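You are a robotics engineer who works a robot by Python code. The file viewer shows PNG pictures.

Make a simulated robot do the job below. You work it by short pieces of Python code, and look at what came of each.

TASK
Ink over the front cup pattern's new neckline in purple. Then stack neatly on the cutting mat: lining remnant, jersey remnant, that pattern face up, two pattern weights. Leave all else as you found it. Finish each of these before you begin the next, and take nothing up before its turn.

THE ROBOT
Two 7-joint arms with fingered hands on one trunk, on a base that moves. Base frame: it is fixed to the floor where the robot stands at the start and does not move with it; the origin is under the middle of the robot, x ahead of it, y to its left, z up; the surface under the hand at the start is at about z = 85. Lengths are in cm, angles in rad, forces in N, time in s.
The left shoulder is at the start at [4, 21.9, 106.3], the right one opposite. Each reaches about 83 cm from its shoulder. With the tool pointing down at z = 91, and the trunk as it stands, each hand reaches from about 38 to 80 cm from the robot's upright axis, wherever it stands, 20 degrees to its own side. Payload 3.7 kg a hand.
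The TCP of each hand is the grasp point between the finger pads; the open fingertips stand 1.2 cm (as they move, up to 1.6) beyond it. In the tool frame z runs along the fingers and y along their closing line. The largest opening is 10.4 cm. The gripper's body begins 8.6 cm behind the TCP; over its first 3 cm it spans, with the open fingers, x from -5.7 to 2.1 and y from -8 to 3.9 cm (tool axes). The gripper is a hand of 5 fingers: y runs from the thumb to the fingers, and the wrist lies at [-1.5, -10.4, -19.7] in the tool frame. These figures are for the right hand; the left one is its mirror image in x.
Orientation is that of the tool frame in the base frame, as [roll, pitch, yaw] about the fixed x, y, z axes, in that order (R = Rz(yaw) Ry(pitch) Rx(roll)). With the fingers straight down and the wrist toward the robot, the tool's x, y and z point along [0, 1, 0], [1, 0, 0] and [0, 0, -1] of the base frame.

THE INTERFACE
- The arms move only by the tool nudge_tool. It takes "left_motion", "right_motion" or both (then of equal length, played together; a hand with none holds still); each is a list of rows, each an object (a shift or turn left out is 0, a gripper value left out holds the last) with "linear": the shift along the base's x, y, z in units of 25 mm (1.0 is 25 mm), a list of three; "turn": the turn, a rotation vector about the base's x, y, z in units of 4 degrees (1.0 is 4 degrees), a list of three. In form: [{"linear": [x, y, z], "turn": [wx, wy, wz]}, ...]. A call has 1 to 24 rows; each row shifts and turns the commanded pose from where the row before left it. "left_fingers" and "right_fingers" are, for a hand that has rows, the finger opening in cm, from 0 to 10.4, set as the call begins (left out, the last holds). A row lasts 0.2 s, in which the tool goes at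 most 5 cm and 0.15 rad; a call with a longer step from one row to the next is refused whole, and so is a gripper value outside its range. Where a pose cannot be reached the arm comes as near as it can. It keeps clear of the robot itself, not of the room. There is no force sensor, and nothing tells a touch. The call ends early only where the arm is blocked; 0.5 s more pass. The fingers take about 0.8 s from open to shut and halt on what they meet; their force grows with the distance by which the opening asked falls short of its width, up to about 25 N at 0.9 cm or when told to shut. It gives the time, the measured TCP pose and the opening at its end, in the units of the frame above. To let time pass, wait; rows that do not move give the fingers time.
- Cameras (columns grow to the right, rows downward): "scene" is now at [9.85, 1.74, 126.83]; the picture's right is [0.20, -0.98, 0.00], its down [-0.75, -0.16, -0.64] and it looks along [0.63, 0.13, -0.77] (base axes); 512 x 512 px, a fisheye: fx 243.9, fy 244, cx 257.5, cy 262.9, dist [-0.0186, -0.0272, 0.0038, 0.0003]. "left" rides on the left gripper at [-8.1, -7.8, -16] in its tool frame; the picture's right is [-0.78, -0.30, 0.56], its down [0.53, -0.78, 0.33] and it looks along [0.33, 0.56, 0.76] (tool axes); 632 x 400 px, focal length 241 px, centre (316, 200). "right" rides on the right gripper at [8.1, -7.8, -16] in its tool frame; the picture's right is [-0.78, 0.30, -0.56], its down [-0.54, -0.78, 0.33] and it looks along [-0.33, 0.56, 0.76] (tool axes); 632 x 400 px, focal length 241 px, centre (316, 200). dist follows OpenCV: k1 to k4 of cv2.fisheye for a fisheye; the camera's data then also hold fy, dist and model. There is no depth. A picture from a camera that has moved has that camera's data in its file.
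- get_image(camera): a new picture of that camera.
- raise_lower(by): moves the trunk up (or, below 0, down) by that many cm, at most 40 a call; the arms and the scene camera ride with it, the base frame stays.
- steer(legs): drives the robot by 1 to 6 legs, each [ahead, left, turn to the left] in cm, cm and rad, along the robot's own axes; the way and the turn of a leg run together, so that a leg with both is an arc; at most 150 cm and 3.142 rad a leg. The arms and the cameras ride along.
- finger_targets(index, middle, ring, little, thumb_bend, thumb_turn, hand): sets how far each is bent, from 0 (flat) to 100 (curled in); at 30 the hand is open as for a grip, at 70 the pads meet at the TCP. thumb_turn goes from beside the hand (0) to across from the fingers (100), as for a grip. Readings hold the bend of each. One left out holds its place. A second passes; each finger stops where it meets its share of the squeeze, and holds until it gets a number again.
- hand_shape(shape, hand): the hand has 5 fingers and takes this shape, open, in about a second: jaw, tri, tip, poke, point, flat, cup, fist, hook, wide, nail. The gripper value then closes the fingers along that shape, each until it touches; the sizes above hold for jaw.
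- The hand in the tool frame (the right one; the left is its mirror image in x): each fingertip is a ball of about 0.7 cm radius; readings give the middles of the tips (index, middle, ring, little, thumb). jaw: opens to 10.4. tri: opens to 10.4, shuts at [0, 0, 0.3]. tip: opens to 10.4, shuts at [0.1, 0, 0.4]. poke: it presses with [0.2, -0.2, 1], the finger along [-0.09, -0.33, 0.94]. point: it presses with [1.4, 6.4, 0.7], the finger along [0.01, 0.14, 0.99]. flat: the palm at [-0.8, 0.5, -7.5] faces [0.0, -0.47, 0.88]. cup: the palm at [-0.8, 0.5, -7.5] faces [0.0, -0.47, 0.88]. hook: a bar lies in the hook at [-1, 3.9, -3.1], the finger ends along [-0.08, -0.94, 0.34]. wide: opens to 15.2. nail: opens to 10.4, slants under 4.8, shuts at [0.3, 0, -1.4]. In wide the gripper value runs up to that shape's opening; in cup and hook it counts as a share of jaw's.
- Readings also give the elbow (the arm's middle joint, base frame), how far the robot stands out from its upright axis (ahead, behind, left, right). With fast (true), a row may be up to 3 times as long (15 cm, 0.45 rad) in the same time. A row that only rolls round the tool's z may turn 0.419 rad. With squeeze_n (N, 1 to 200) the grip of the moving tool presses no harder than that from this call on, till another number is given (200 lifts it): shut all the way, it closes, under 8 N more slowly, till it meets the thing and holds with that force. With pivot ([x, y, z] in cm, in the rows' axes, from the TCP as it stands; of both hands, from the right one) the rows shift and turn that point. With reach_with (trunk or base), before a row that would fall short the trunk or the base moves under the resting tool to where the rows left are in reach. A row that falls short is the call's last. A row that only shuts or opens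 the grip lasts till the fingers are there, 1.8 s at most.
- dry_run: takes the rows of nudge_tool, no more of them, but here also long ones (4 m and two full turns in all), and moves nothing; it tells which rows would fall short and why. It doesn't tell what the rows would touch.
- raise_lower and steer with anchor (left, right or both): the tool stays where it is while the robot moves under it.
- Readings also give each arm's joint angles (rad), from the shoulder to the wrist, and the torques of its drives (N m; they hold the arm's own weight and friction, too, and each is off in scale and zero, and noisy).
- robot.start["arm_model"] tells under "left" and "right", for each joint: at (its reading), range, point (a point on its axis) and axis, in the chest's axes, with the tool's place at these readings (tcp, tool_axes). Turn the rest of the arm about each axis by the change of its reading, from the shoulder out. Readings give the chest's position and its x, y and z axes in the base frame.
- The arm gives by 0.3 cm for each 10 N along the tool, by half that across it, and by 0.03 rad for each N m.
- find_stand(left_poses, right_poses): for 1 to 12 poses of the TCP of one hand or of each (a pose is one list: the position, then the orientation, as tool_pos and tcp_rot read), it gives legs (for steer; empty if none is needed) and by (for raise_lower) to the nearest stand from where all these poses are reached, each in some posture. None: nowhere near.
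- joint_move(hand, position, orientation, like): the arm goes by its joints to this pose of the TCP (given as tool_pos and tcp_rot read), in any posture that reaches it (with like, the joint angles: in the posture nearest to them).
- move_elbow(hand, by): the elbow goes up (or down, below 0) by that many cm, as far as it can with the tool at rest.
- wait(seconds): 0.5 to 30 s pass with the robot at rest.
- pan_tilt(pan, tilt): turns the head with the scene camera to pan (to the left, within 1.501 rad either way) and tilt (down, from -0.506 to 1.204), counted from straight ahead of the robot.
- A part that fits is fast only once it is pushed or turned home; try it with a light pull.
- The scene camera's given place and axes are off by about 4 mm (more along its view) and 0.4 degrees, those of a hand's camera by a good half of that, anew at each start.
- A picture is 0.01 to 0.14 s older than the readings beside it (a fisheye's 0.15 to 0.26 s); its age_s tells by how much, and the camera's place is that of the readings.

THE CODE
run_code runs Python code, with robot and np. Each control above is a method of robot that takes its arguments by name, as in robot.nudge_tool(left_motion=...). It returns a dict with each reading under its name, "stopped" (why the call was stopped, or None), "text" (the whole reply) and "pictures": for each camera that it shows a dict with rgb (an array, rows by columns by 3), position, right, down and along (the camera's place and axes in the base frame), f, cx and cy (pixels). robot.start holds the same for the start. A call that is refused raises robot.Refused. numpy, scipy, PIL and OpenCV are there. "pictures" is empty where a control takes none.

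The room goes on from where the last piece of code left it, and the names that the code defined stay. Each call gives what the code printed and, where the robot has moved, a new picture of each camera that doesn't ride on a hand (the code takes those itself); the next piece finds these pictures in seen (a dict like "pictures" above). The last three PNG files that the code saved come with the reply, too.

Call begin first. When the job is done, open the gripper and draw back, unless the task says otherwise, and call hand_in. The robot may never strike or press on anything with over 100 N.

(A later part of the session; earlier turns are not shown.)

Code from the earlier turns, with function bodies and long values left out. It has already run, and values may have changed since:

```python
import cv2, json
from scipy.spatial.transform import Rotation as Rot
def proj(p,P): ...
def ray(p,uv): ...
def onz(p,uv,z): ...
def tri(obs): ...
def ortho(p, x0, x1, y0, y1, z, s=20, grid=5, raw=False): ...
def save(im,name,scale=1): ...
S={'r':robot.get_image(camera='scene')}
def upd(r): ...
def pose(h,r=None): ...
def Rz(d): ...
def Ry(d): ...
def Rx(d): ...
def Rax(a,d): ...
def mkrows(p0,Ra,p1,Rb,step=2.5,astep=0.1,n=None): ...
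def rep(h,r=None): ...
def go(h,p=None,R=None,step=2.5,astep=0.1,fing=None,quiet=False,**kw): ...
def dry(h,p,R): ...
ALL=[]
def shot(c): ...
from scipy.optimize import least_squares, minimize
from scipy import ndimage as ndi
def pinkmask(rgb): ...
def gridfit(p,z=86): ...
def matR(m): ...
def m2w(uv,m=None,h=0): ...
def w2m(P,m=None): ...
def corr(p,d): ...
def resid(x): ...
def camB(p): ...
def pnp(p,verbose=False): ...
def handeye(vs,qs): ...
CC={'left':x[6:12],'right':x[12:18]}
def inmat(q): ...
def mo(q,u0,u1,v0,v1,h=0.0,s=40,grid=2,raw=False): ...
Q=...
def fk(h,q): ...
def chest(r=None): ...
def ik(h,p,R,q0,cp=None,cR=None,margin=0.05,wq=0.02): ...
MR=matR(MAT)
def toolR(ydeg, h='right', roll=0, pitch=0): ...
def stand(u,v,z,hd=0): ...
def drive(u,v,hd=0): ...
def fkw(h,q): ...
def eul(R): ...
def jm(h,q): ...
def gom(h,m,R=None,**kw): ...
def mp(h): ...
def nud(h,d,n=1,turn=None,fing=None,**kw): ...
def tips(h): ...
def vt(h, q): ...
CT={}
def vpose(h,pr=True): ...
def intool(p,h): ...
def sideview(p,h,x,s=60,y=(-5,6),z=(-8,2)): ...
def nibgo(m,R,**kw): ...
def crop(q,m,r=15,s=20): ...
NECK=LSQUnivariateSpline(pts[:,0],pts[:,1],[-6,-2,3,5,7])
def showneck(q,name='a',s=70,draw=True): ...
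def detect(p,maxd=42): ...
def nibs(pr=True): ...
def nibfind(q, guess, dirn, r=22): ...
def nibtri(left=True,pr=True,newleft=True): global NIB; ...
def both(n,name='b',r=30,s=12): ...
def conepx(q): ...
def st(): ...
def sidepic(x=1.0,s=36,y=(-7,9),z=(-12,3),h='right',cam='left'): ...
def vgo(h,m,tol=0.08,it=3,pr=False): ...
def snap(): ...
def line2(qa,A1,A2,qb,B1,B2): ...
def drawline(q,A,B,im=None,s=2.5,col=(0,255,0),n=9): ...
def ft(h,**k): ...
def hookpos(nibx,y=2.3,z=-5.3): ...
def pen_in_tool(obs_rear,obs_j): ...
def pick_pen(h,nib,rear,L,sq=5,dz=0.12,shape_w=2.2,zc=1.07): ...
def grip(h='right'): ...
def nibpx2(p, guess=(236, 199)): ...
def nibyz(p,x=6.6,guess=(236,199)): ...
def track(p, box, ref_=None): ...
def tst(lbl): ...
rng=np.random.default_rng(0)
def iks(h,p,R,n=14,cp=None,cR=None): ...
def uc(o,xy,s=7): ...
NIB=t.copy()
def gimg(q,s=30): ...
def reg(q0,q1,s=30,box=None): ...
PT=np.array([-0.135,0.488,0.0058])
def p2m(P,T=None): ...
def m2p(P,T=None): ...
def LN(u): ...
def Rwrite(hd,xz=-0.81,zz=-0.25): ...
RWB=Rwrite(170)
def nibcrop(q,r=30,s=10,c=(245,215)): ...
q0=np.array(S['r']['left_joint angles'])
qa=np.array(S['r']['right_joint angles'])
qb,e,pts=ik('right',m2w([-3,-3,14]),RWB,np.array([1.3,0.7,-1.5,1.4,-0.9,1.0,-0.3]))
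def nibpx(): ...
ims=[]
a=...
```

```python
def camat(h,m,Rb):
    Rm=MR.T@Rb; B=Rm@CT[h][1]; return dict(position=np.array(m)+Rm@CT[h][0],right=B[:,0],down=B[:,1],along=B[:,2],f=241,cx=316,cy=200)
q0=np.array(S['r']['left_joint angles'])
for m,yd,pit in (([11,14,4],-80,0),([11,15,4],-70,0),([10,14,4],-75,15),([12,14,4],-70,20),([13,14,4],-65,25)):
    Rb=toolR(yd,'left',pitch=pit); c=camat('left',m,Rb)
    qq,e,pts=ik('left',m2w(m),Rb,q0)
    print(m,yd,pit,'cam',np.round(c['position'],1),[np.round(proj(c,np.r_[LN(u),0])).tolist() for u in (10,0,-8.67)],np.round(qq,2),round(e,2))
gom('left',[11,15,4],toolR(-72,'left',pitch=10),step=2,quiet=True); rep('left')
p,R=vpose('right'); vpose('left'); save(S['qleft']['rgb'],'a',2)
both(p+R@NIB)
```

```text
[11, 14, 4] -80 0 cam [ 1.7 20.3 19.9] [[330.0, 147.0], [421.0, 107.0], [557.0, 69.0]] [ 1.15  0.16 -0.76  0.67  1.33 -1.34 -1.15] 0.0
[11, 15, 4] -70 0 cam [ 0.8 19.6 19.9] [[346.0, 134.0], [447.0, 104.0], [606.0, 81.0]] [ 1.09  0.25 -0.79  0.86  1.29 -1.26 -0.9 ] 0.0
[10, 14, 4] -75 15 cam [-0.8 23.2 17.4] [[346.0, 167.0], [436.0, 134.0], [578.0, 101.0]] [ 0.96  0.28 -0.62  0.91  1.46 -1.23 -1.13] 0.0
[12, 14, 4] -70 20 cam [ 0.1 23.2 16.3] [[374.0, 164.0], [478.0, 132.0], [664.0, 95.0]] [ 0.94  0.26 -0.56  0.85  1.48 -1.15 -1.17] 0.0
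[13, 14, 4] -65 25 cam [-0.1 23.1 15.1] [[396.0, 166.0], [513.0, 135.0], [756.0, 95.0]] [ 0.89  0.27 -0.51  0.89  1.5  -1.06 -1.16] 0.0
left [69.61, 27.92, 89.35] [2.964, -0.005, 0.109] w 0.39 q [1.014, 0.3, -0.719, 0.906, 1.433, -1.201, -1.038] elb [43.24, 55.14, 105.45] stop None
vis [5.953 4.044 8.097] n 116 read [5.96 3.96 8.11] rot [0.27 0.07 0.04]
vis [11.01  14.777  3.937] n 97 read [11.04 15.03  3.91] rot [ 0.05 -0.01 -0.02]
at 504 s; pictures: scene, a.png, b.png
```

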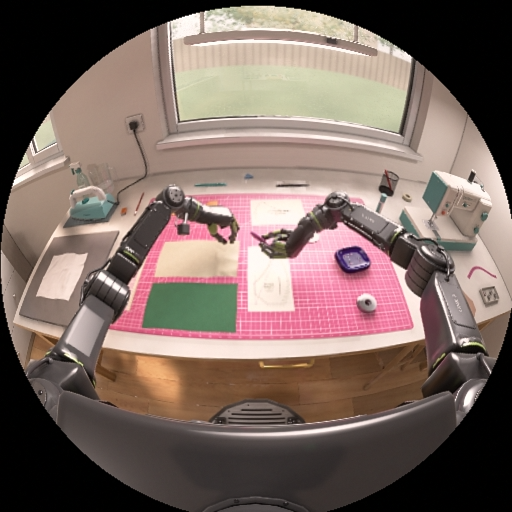

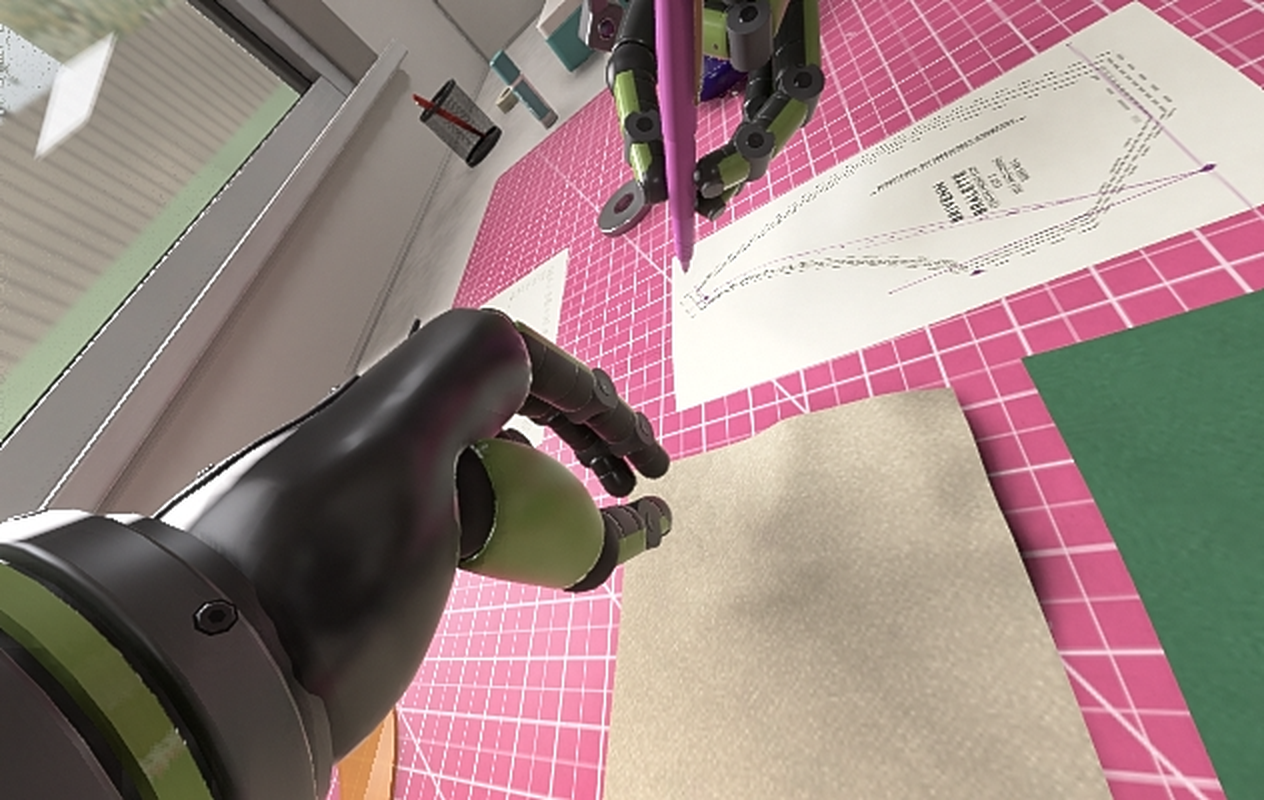

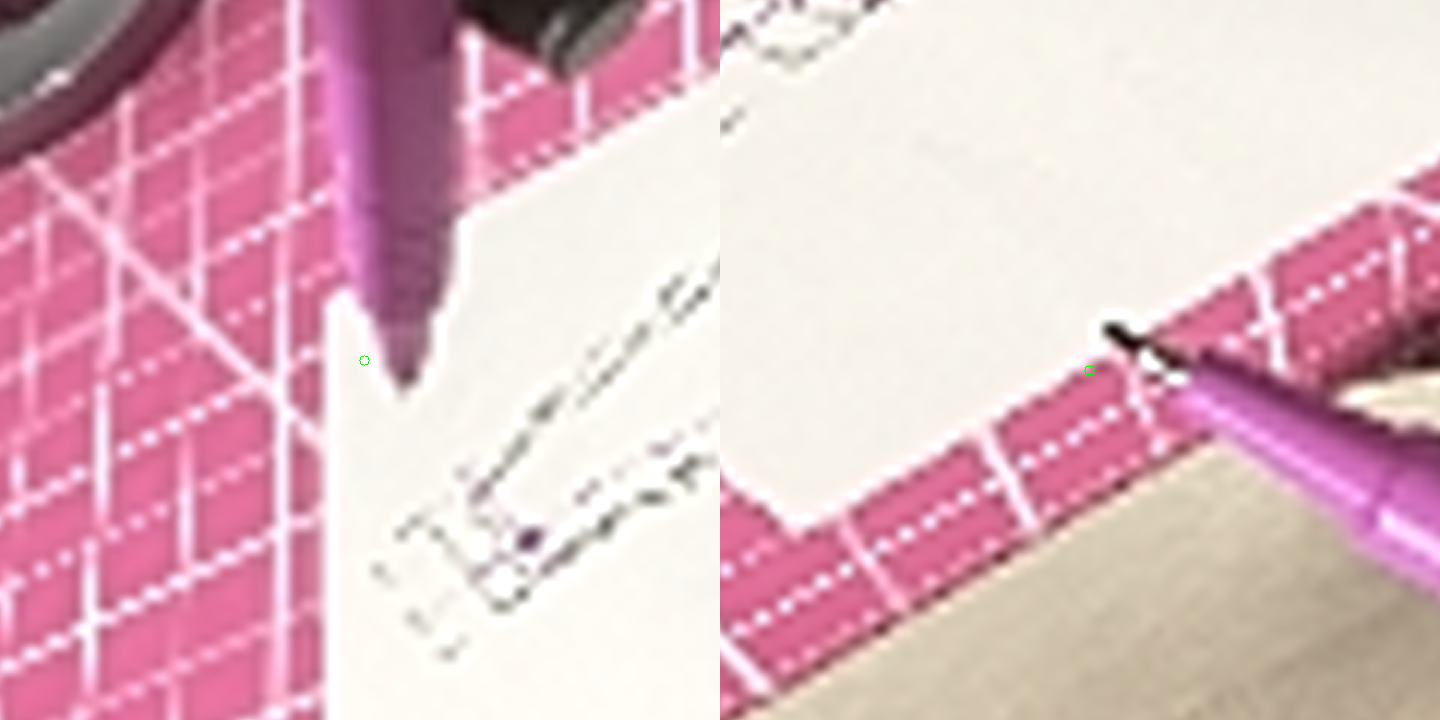

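```python
def nibair(q,zt=None):
    t=intool(q0raw(q),'right')
def vp(pr=False):
    a=shot('right'); q=pnp(a); S['qright']=q; S['rawright']=a; p,R=vt('right',q); return p,R
def rows_path(P,h='right'):
    P=np.asarray(P); return [{'linear':(MR@(b-a)/2.5).tolist()} for a,b in zip(P[:-1],P[1:])]
def seg(u0,u1,err=np.zeros(3),ds=0.2,dz=0,nerr=None):
    n=max(1,int(np.ceil(abs(u1-u0)/ds-1e-6))); us=np.linspace(u0,u1,n+1); P=np.c_[LN(us),np.linspace(0,dz,n+1)]
    k=min(n,nerr or n); P=P+np.clip(np.arange(n+1)/k,0,1)[:,None]*err
    r=upd(robot.nudge_tool(right_motion=rows_path(P)))
    if r['stopped']: print('STOP',r['stopped'])
    return r
NIB=np.array([6.66,-0.55,0.58]); H0=1.0
for k in range(3):
    p,R=vp(); d=np.r_[LN(10.2),H0]-(p+R@NIB); print(np.round(d,2),S['qright']['n'])
    if np.linalg.norm(d)<0.08: break
    nud('right',d,n=max(1,int(np.ceil(np.linalg.norm(d)/0.4))))
us=[10.2,9.2,8.2,7.2,6.2,5,3.5,2,0.5,-1,-2.5]
LOG=[]
for a,b in zip(us[:-1],us[1:]):
    seg(a,b); p,R=vp(); e=p+R@NIB-np.r_[LN(b),H0]; pw,Rw=pose('right'); e2=w2m(pw+Rw@NIB)-np.r_[LN(b),H0]
    print(b,'vis',np.round(e,2),'read',np.round(e2,2),'n',S['qright']['n'],round(S['qright']['res'],2),'rot',np.round(Rot.from_matrix(R@(MR.T@RWB).T).as_rotvec(degrees=True),2),S['r']['right_joint angles'],S['r']['chest position'][2])
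vpose('left',False); both(p+R@NIB); save(S['qright']['rgb'],'a',2); save(S['qleft']['rgb'],'c',2)
```

```text
[ 0.48 -0.08 -1.83] 117
[ 0.09  0.13 -0.08] 106
[-0.01 -0.03  0.1 ] 115
9.2 vis [-0.13 -0.09  0.09] read [-0.13 -0.14  0.03] n 113 0.07 rot [0.28 0.08 0.01] [1.232, 0.438, -1.48, 0.918, -0.721, 1.281, -0.426] 120.36
8.2 vis [-0.03 -0.01  0.01] read [ 0.01 -0.09  0.03] n 102 0.16 rot [ 0.24  0.03 -0.09] [1.223, 0.473, -1.482, 0.986, -0.726, 1.251, -0.408] 120.35
7.2 vis [-0.07 -0.1   0.06] read [ 0.03 -0.23  0.06] n 110 0.06 rot [0.32 0.06 0.05] [1.216, 0.511, -1.484, 1.061, -0.731, 1.222, -0.387] 120.35
6.2 vis [ 0.11 -0.12 -0.13] read [ 0.08 -0.07  0.17] n 83 0.87 rot [-1.92 -0.85 -1.17] [1.21, 0.538, -1.487, 1.126, -0.738, 1.19, -0.367] 120.35
5 vis [-0.09 -1.34  0.  ] read [-0.05 -0.06 -0.01] n 86 0.07 rot [0.28 0.09 0.04] [1.203, 0.572, -1.491, 1.203, -0.749, 1.15, -0.342] 120.35
3.5 vis [-0.06  0.04  0.07] read [-0.07 -0.13  0.09] n 66 0.19 rot [ 0.24  0.04 -0.1 ] [1.196, 0.602, -1.497, 1.292, -0.763, 1.101, -0.307] 120.35
2 vis [-0.14 -0.06  0.01] read [-0.15 -0.04  0.01] n 73 0.06 rot [0.31 0.07 0.08] [1.203, 0.634, -1.534, 1.374, -0.756, 1.045, -0.291] 120.37
0.5 vis [-0.08  0.03  0.08] read [-0.   -0.04  0.09] n 66 0.06 rot [0.29 0.05 0.03] [1.199, 0.656, -1.543, 1.449, -0.775, 0.998, -0.258] 120.37
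-1 vis [-0.03 -0.08  0.09] read [-0.01 -0.26  0.07] n 61 0.07 rot [0.28 0.07 0.08] [1.194, 0.679, -1.553, 1.518, -0.792, 0.956, -0.23] 120.37
-2.5 vis [-0.01 -0.    0.01] read [-0.05 -0.01  0.01] n 54 0.05 rot [0.28 0.04 0.06] [1.189, 0.695, -1.566, 1.585, -0.815, 0.909, -0.199] 120.25
at 523 s; pictures: scene, b.png, a.png, c.png
```

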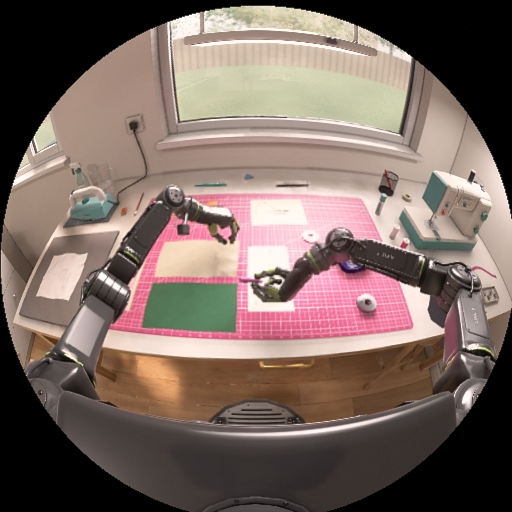

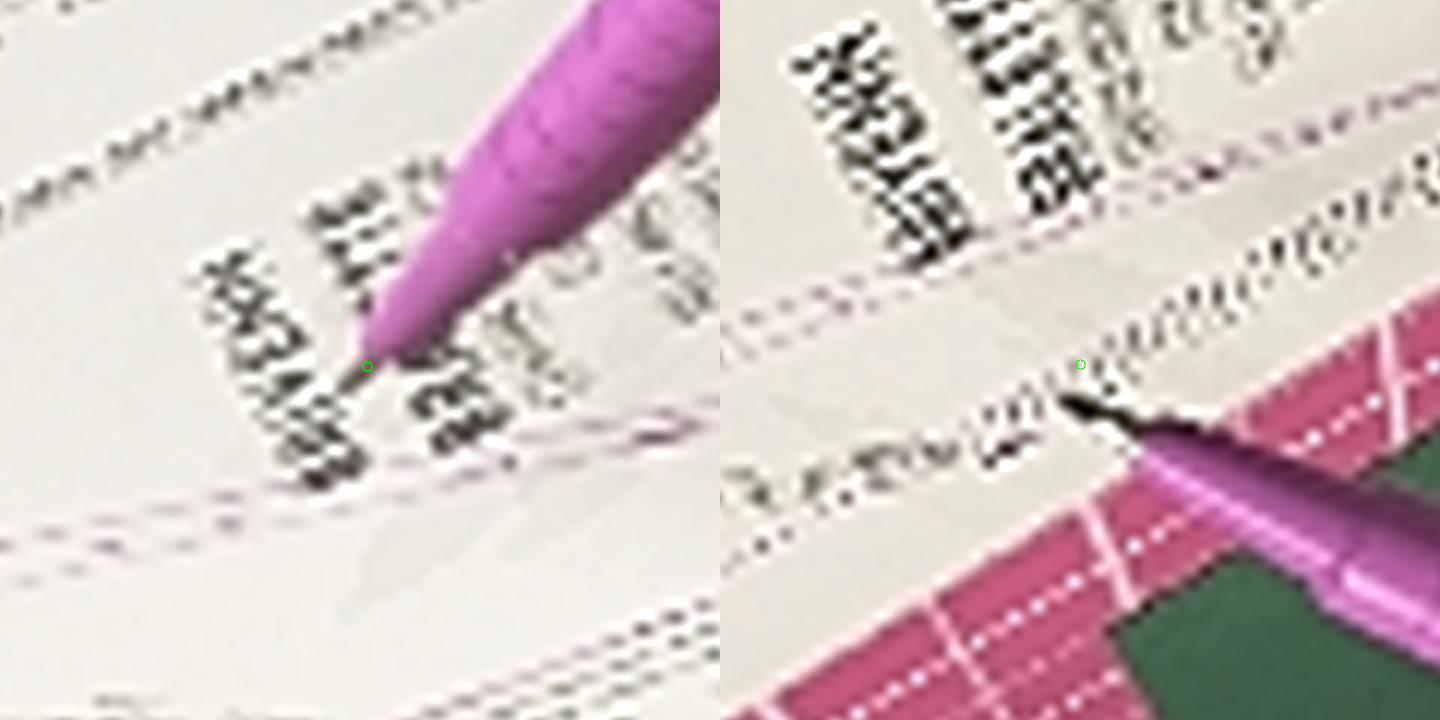

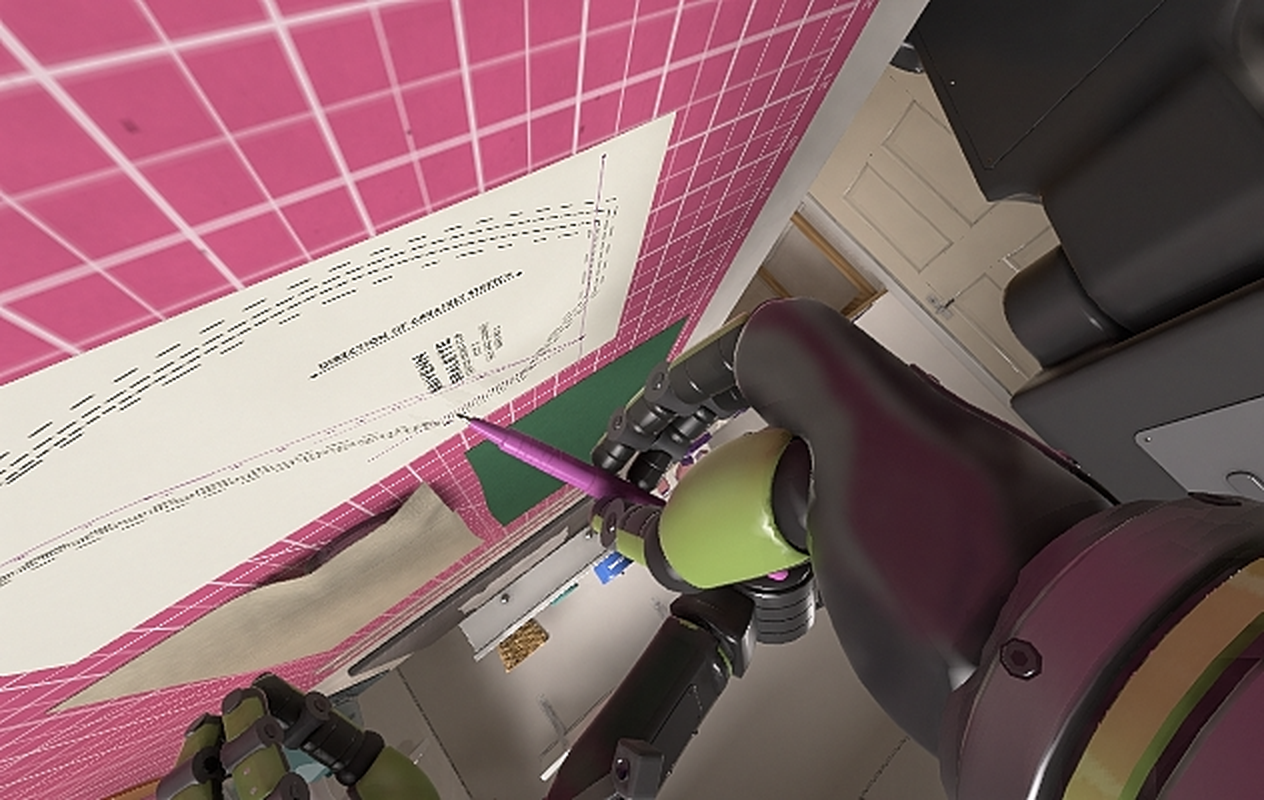

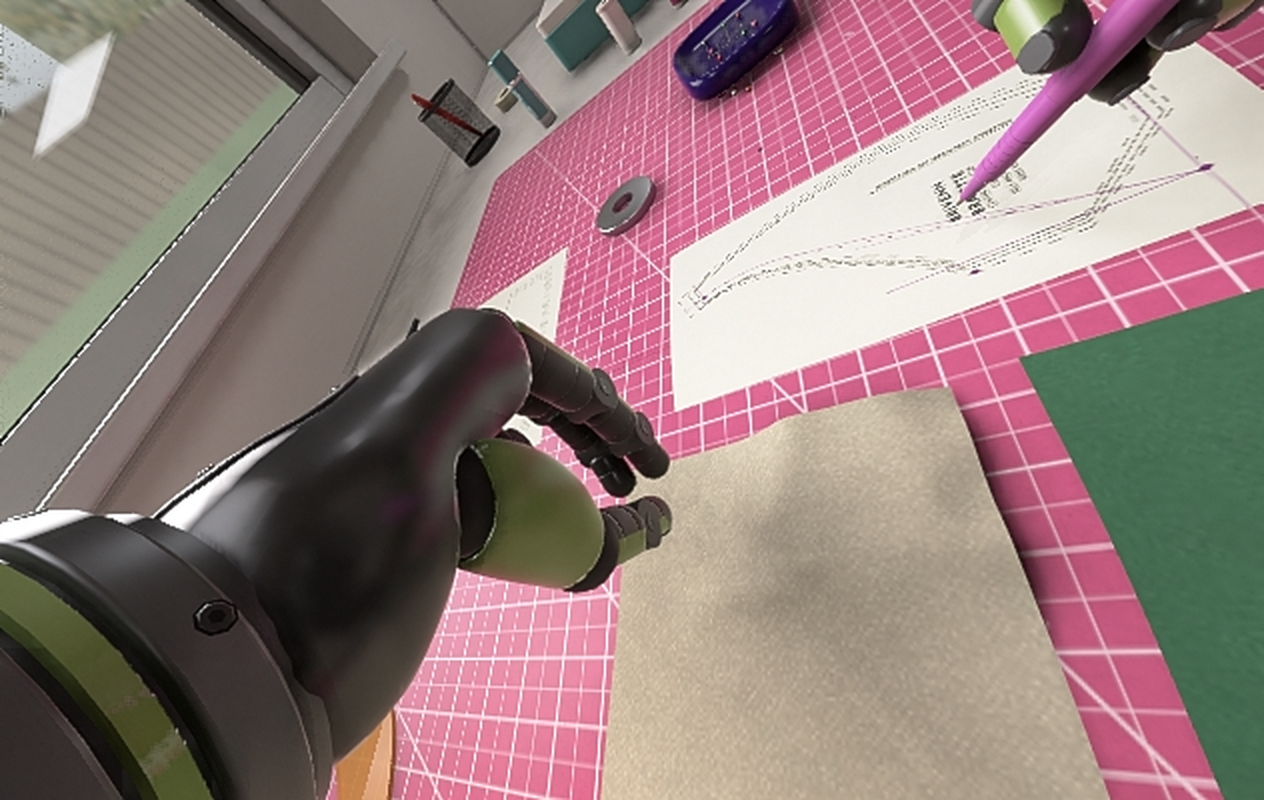

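```python
VOFF={'dx':np.zeros(6)}
def pnp2(a,x0=None):
    q0=corr(a,CC[a['cam']]); best=None
    for k,x in enumerate([VOFF['dx'],np.zeros(6)]+[VOFF['dx']+np.r_[rng.normal(0,0.06,3),0,0,0] for _ in range(3)]):
        q=corr(q0,x); ok=True
        for it in range(3):
            d=detect(q)
            if len(d)<8: ok=False; break
            f=least_squares(lambda y:np.r_[(proj(corr(q,y),m2w(d[:,:2]))-d[:,2:]).ravel(),y/np.array([.3,.3,.3,.01,.01,.01])*0.05],np.zeros(6),loss='cauchy',f_scale=0.2)
            q=corr(q,f.x)
        if not ok: continue
        q['n']=len(d); q['res']=np.median(abs(f.fun)); dev=np.linalg.norm(q['position']-q0['position'])
        if dev<0.5 and (best is None or q['res']<best['res']): best=q
        if best is not None and best['res']<0.1: break
    if best is None: best=corr(q0,VOFF['dx']); best['n']=0; best['res']=9
    return best
def vp():
    a=shot('right'); q=pnp2(a); S['qright']=q; S['rawright']=a; return vt('right',q)
nud('right',[2.0,-3.0,-0.3],n=6)
p,R=vp(); vpose('left',False); c=p+R@NIB; print(c,S['qright']['res'],S['qleft']['res'])
il,ol=crop(S['qleft'],c,r=15,s=24); ir,orr=crop(S['qright'],c,r=15,s=24); save(np.hstack([il,ir]),'b')
```

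```text
[-0.65072295  1.10580095  0.73874334] 0.06454934633525511 0.051905192744953865
at 524 s; pictures: scene, b.png
```

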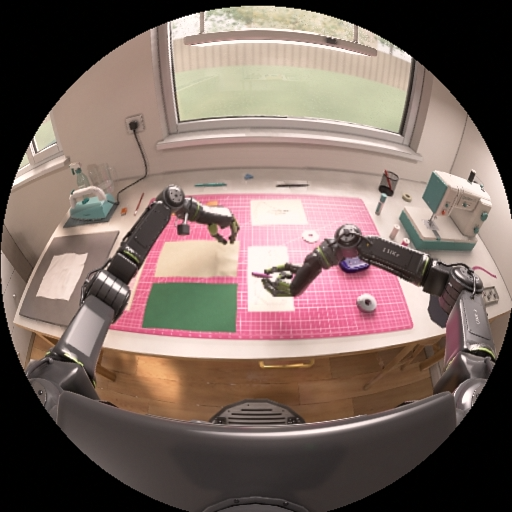

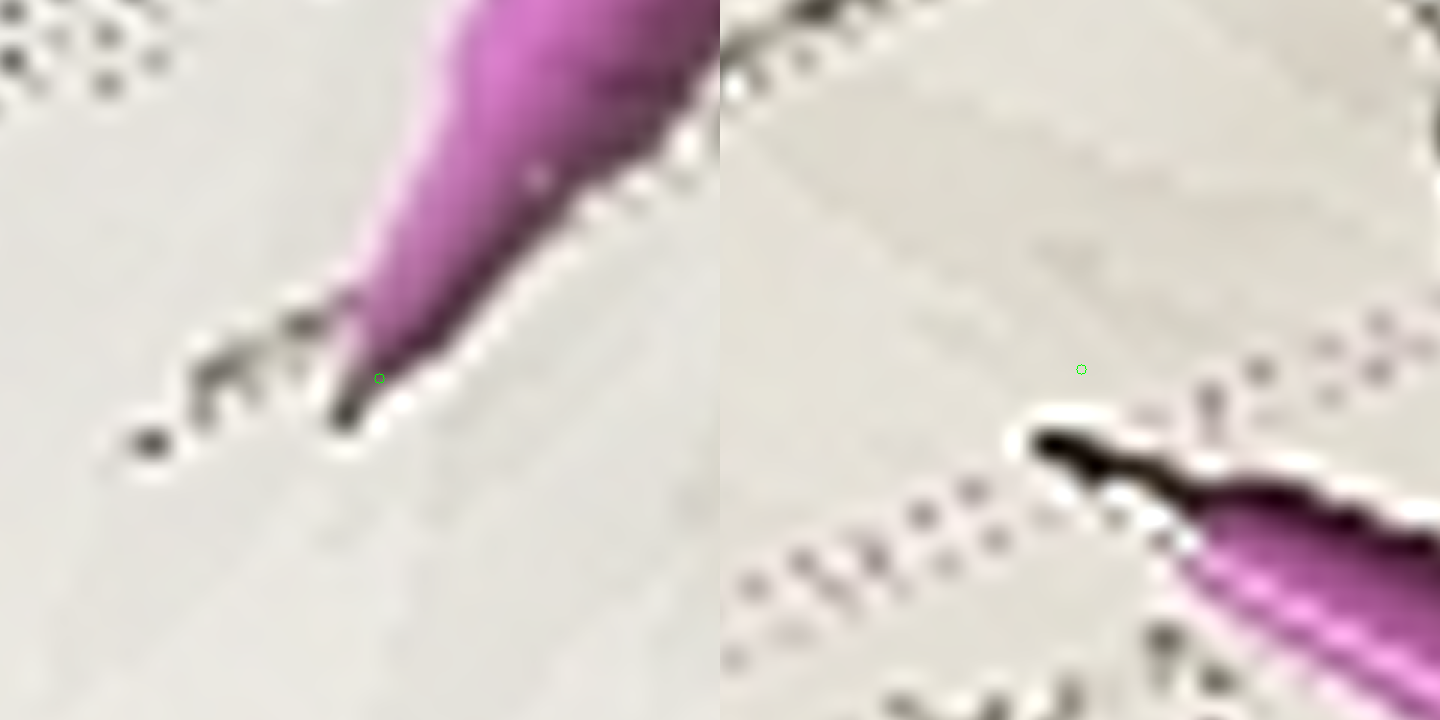

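```python
X,e=tri([(inmat(S['qleft']),uc(ol,(339,423),24)),(inmat(S['qright']),uc(orr,(321,440),24))]); t=R.T@(X-p); print(X,t,e,uc(orr,(321,440),24))
NIB=t.copy()
def nibdet(a,guess=None,show=False):
    # tip of the black felt in the right camera; works on a light ground
    g=np.array([228.5,205.5]) if guess is None else guess; d=np.array([-0.90,-0.435]); r=10; s=8
    x0,y0=int(round(g[0]))-r,int(round(g[1]))-r; M=np.array([[s,0,-x0*s],[0,s,-y0*s]],float)
    im=cv2.warpAffine(a['rgb'],M,(2*r*s,2*r*s),flags=cv2.INTER_LINEAR).astype(np.float32)
    G=im.max(-1); bg=np.percentile(G,70); m=G<0.33*bg
    lab,nl=ndi.label(m)
    if nl==0: return None
    k=np.argmax(np.bincount(lab.ravel())[1:])+1
    yy,xx=np.nonzero(lab==k); P=np.stack([xx/s+x0,yy/s+y0],-1); tt=P@d
    end=P[tt>tt.max()-1.5].mean(0); return end+d*(tt.max()-0.1-end@d)
def nibtool(a,px,zt):
    t=intool(a,'right'); return onz(t,px,zt)
px=nibdet(S['rawright']); print(px,nibtool(S['rawright'],px,NIB[2]))
nud('right',[0,0,0.5],n=2)
p,R=vp(); d=np.r_[LN(10.2),1.0]-(p+R@NIB); nud('right',d,n=12)
for k in range(2):
    p,R=vp(); px=nibdet(S['rawright']); nt=nibtool(S['rawright'],px,NIB[2]); n=p+R@nt; d=np.r_[LN(10.2),0.5]-n; print(np.round(px,1),np.round(nt,2),np.round(d,2),S['qright']['res'])
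    if k==0: nud('right',d,n=3)
vpose('left',False); il,ol=crop(S['qleft'],n,r=20,s=18); ir,orr=crop(S['qright'],n,r=20,s=18); save(np.hstack([il,ir]),'b'); rep('right')
```

```text
[-0.46678739  1.30052005  0.78574157] [ 6.63112707 -0.69959095  0.80526774] [array([-0.1,  0. ]), array([ 0.1, -0. ])] [227.89583333 206.85416667]
[228.09336557 206.77940342] [ 6.62605336 -0.69371548  0.80526774]
[228.9 205.9] [ 6.61 -0.6   0.81] [ 0.11 -0.17 -0.31] 0.06508521350157537
[228.9 205.9] [ 6.61 -0.6   0.81] [-0.01  0.01 -0.08] 0.062453694850518104
right [62.79, 17.76, 91.22] [-2.011, 0.948, -0.909] w 0.54 q [1.229, 0.382, -1.468, 0.81, -0.724, 1.325, -0.461] elb [32.09, -5.64, 110.35] stop None
at 529 s; pictures: scene, b.png
```

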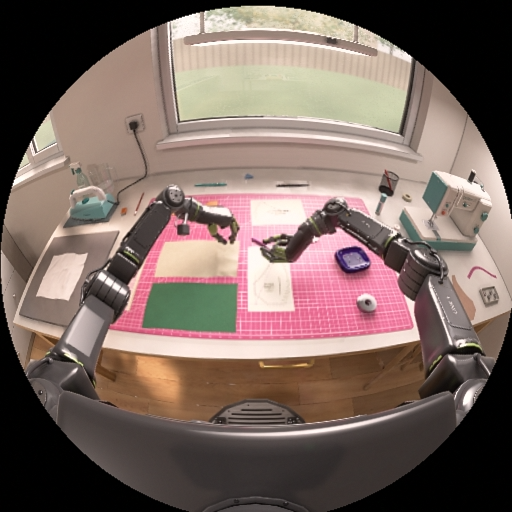

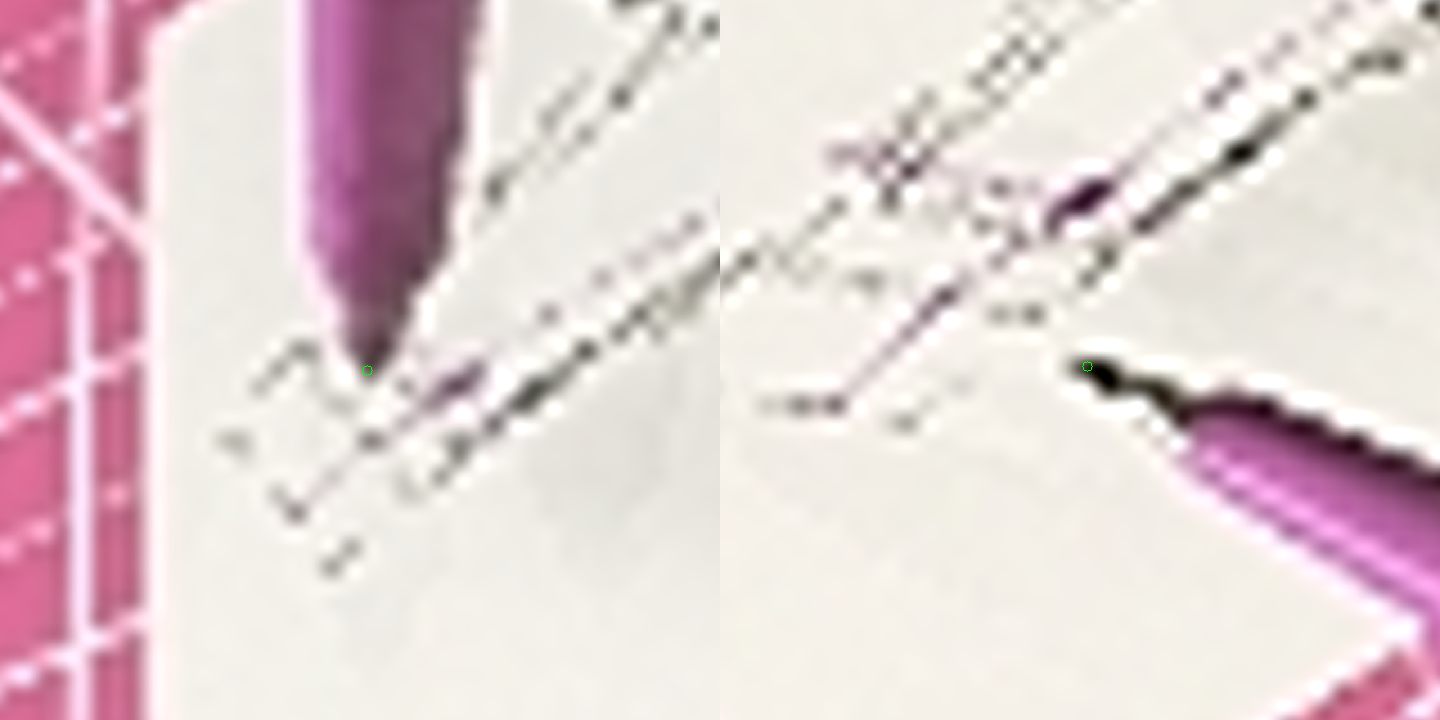

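```python
HP=0.04
def look(pr=True,tag=''):
    p,R=vp(); a=S['rawright']; px=nibdet(a,S.get('px')); 
    if px is None: print('no nib'); return None
    S['px']=px; nt=nibtool(a,px,NIB[2]); n=p+R@nt; nc=onz(inmat(S['qright']),px,HP)
    pp=m2p(nc); ct=(pp[1]-NECK(pp[0])); free=p+R@NIB; pa=m2p(n)
    o=dict(p=p,R=R,px=px,nt=nt,n=n,nc=nc,u=pp[0],ct=float(ct),free=free,ua=pa[0],cta=float(pa[1]-NECK(pa[0])))
    if pr: print(tag,'px',np.round(px,1),'y',round(nt[1],2),'h',round(n[2],2),'hfree',round(free[2],2),'air(u,ct)',round(o['ua'],2),round(o['cta'],2),'plane(u,ct)',round(pp[0],2),round(o['ct'],2),'res',round(S['qright']['res'],2),'w',S['r']['right_grip_width'])
    return o
S['px']=None
o=look(); yv=o['R'][:,1]; T0=np.r_[LN(10.15),HP]
d=T0-yv*0.7-o['n']; nud('right',d,n=3); o=look()
d=T0-yv*0.35-o['n']; nud('right',d,n=2); o=look()
ims=[crop(S['qright'],T0,r=20,s=10)[0]]
for k in range(3):
    nud('right',yv*0.2,n=2); o=look(); ims.append(crop(S['qright'],T0,r=20,s=10)[0])
save(np.hstack(ims),'a')
vpose('left',False); il,ol=crop(S['qleft'],T0,r=20,s=18); ir,orr=crop(S['qright'],T0,r=20,s=18); save(np.hstack([il,ir]),'b'); print(grip())
```

```text
px [228.9 205.9] y -0.6 h 0.58 hfree 0.62 air(u,ct) 10.21 -0.01 plane(u,ct) 10.11 1.33 res 0.06 w 0.54
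 px [228.7 205.8] y -0.6 h 0.49 hfree 0.53 air(u,ct) 10.79 -0.44 plane(u,ct) 10.71 0.68 res 0.06 w 0.54
 px [228.9 205.8] y -0.6 h 0.28 hfree 0.32 air(u,ct) 10.44 -0.19 plane(u,ct) 10.4 0.41 res 0.05 w 0.54
 px [228. 207.] y -0.71 h 0.22 hfree 0.21 air(u,ct) 10.33 -0.03 plane(u,ct) 10.3 0.42 res 0.06 w 0.48
 px [228.  207.1] y -0.72 h 0.09 hfree 0.07 air(u,ct) 10.19 0.02 plane(u,ct) 10.18 0.15 res 0.06 w 0.48
 px [227.8 208.9] y -0.84 h 0.04 hfree -0.09 air(u,ct) 10.1 0.16 plane(u,ct) 10.1 0.16 res 0.06 w 0.47
(0.47, [[0.92, 0.81, 0.38], [-0.91, 0.99, 0.38], [-0.07, -1.29, 0.26]])
at 533 s; pictures: scene, a.png, b.png
```

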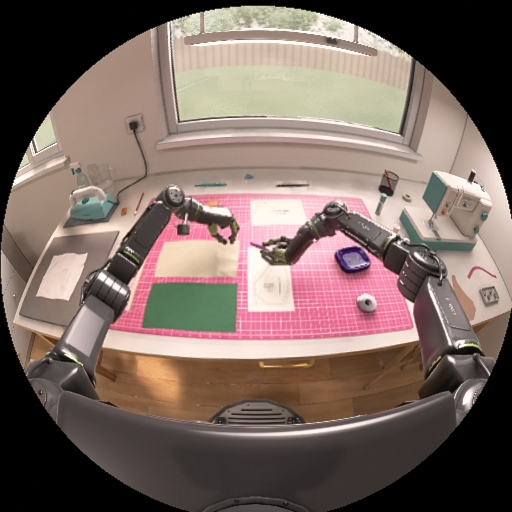

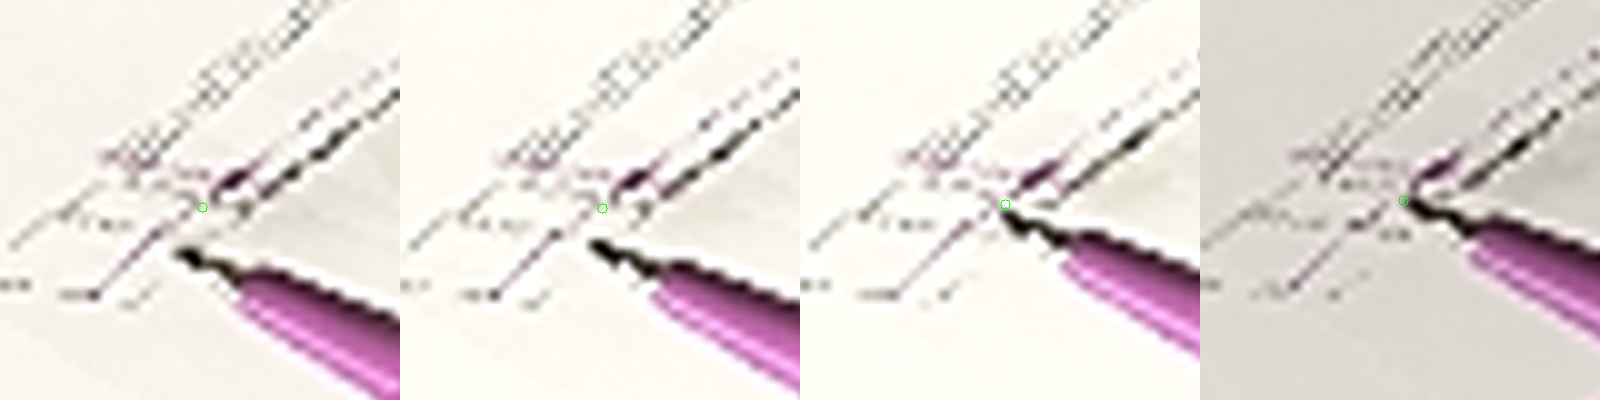

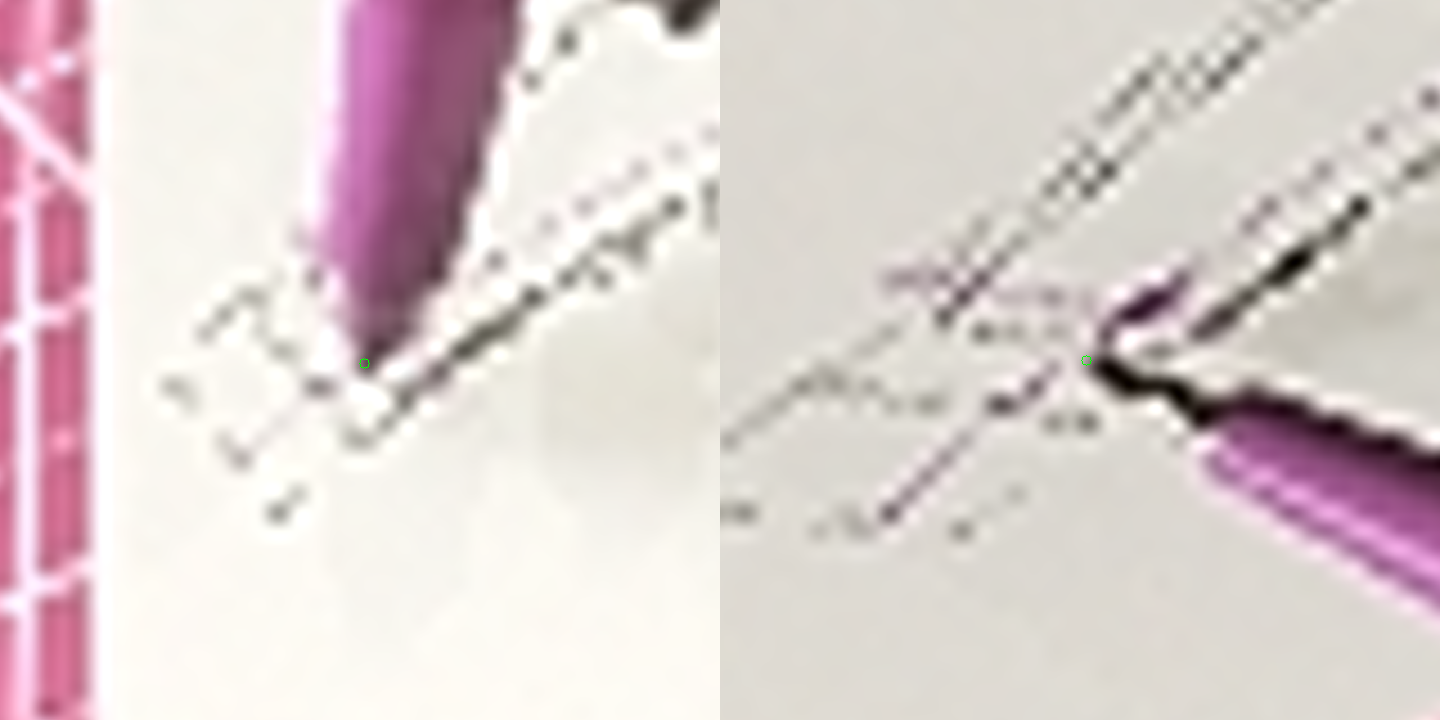

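```python
def view(o,u0=4,u1=12.5,v0=-1,v1=5,s=80):
    vpose('left',False)
    ims=[]
    for q in (S['qleft'],S['qright']):
        im=mo(q,u0,u1,v0,v1,0.03,s=s,grid=1)
        for u in np.arange(-8.67,10.3,0.4):
            a=LN(u); cv2.circle(im,(int(round((v1-a[1])*s)),int(round((u1-a[0])*s))),1,(0,200,0),-1)
        ims.append(im)
    save(np.hstack(ims),'a')
    il,_=crop(S['qleft'],o['nc'],r=30,s=12); ir,_=crop(S['qright'],o['nc'],r=30,s=12); save(np.hstack([il,ir]),'b')
seg(10.1,8.8,err=np.array([0,-0.1,0])+yv*0.08,ds=0.17,nerr=2)
o=look(); view(o); print(grip())
```

```text
px [230.  213.6] y -1.06 h 0.38 hfree -0.11 air(u,ct) 8.73 0.03 plane(u,ct) 8.68 0.92 res 0.06 w 0.38
(0.38, [[0.96, 0.73, 0.4], [-0.91, 0.99, 0.38], [0.05, -1.32, 0.35]])
at 535 s; pictures: scene, a.png, b.png
```

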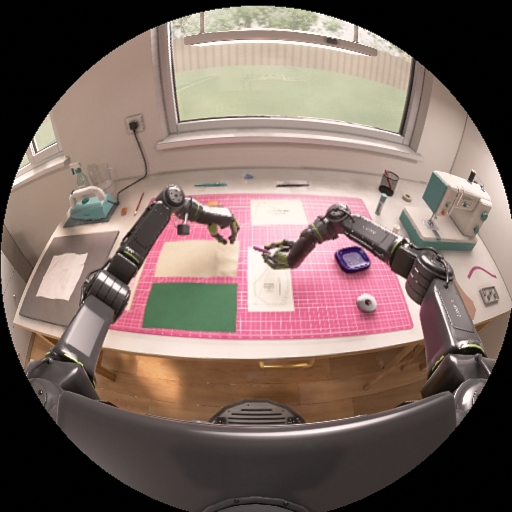

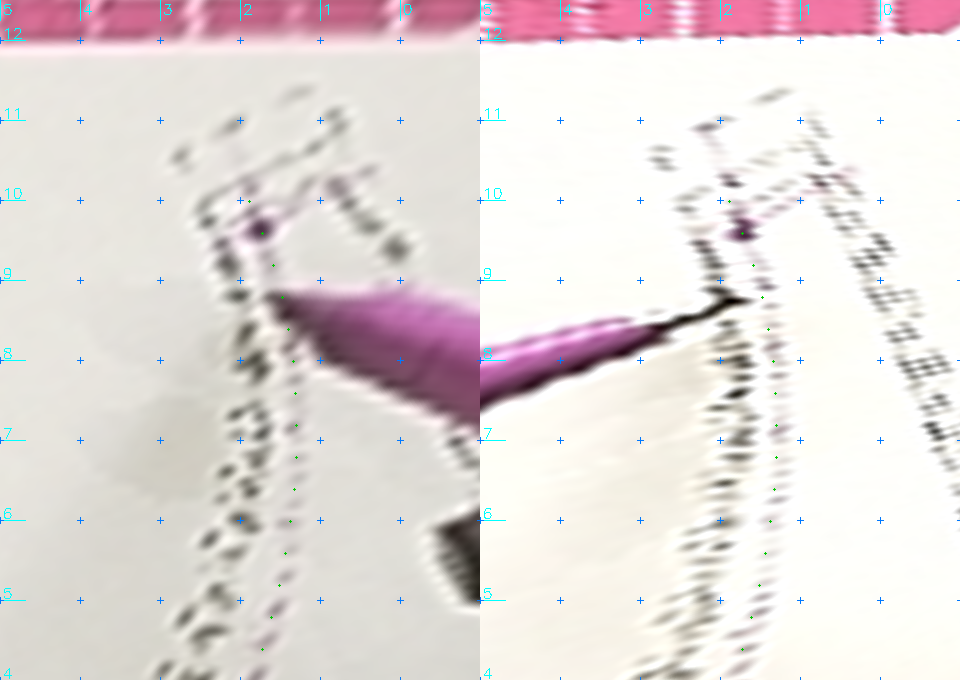

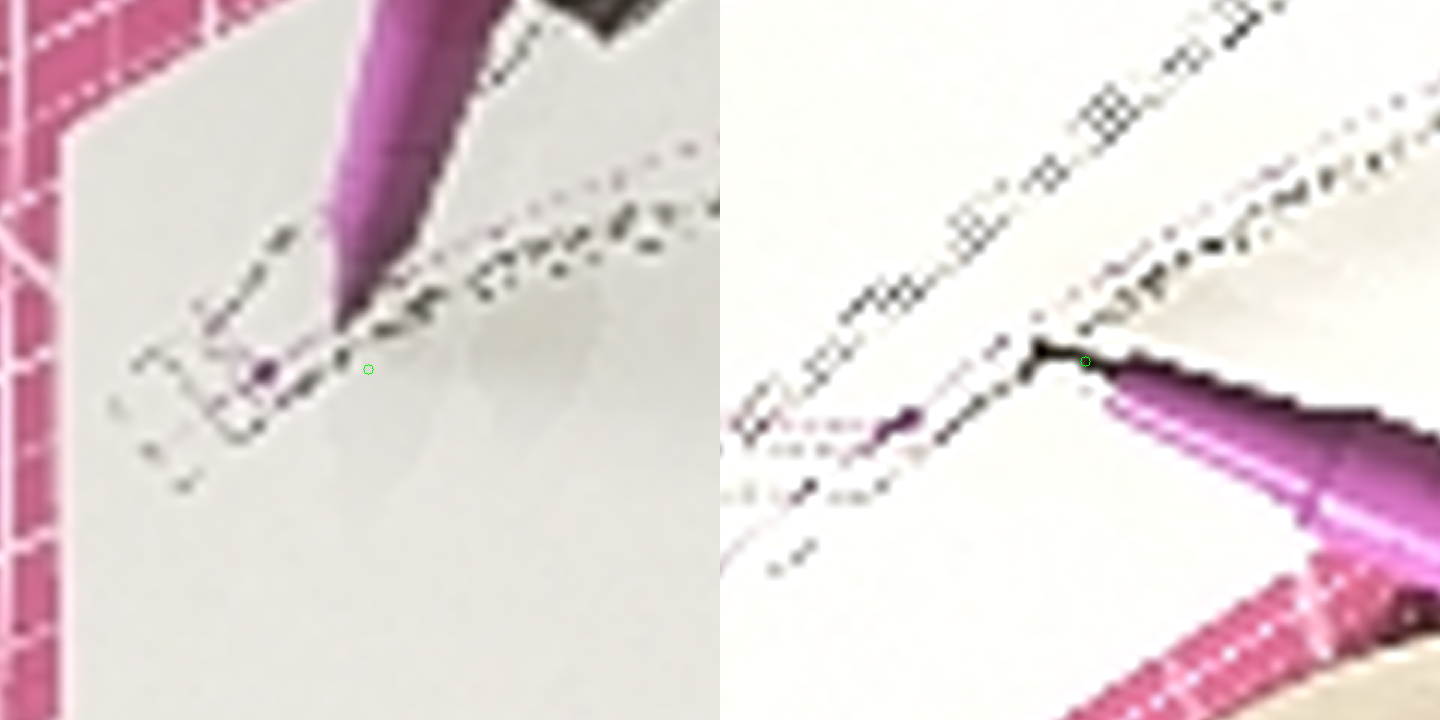

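```python
ls=[a for a in ALL if a['cam']=='left'][-4:]
qs=[pnp(a) for a in ls]
def reg2(q0,q1,box=(-10.2,3,-3.3,8),x0=None):
    global PT
    keep=PT.copy(); PT=np.zeros(3) if x0 is None else x0
    try: return reg(q0,q1,box=box)
    finally: PT=keep
for a in qs[1:]: print(a['i'],reg2(qs[1],a))
c=np.r_[LN(8.9),0.05]
il,ol=crop(S['qleft'],c,r=12,s=30); ir,orr=crop(S['qright'],c,r=12,s=30); save(np.hstack([il,ir]),'b'); print(ol,orr)
rs=[a for a in ALL if a['cam']=='right'][-4:]
save(np.hstack([nibcrop(a,r=50,s=5,c=(270,220)) for a in (rs[0],rs[2],rs[3])]),'a')
```

```text
272 (array([0., 0., 0.]), np.float64(0.9999999999999999))
279 (array([-0.00182822, -0.0029939 , -0.0005046 ]), np.float64(0.9411007499894097))
281 (array([-0.08688466, -0.00285277, -0.00260799]), np.float64(0.874507958556749))
(347, 131) (213, 199)
at 535 s; pictures: b.png, a.png
```

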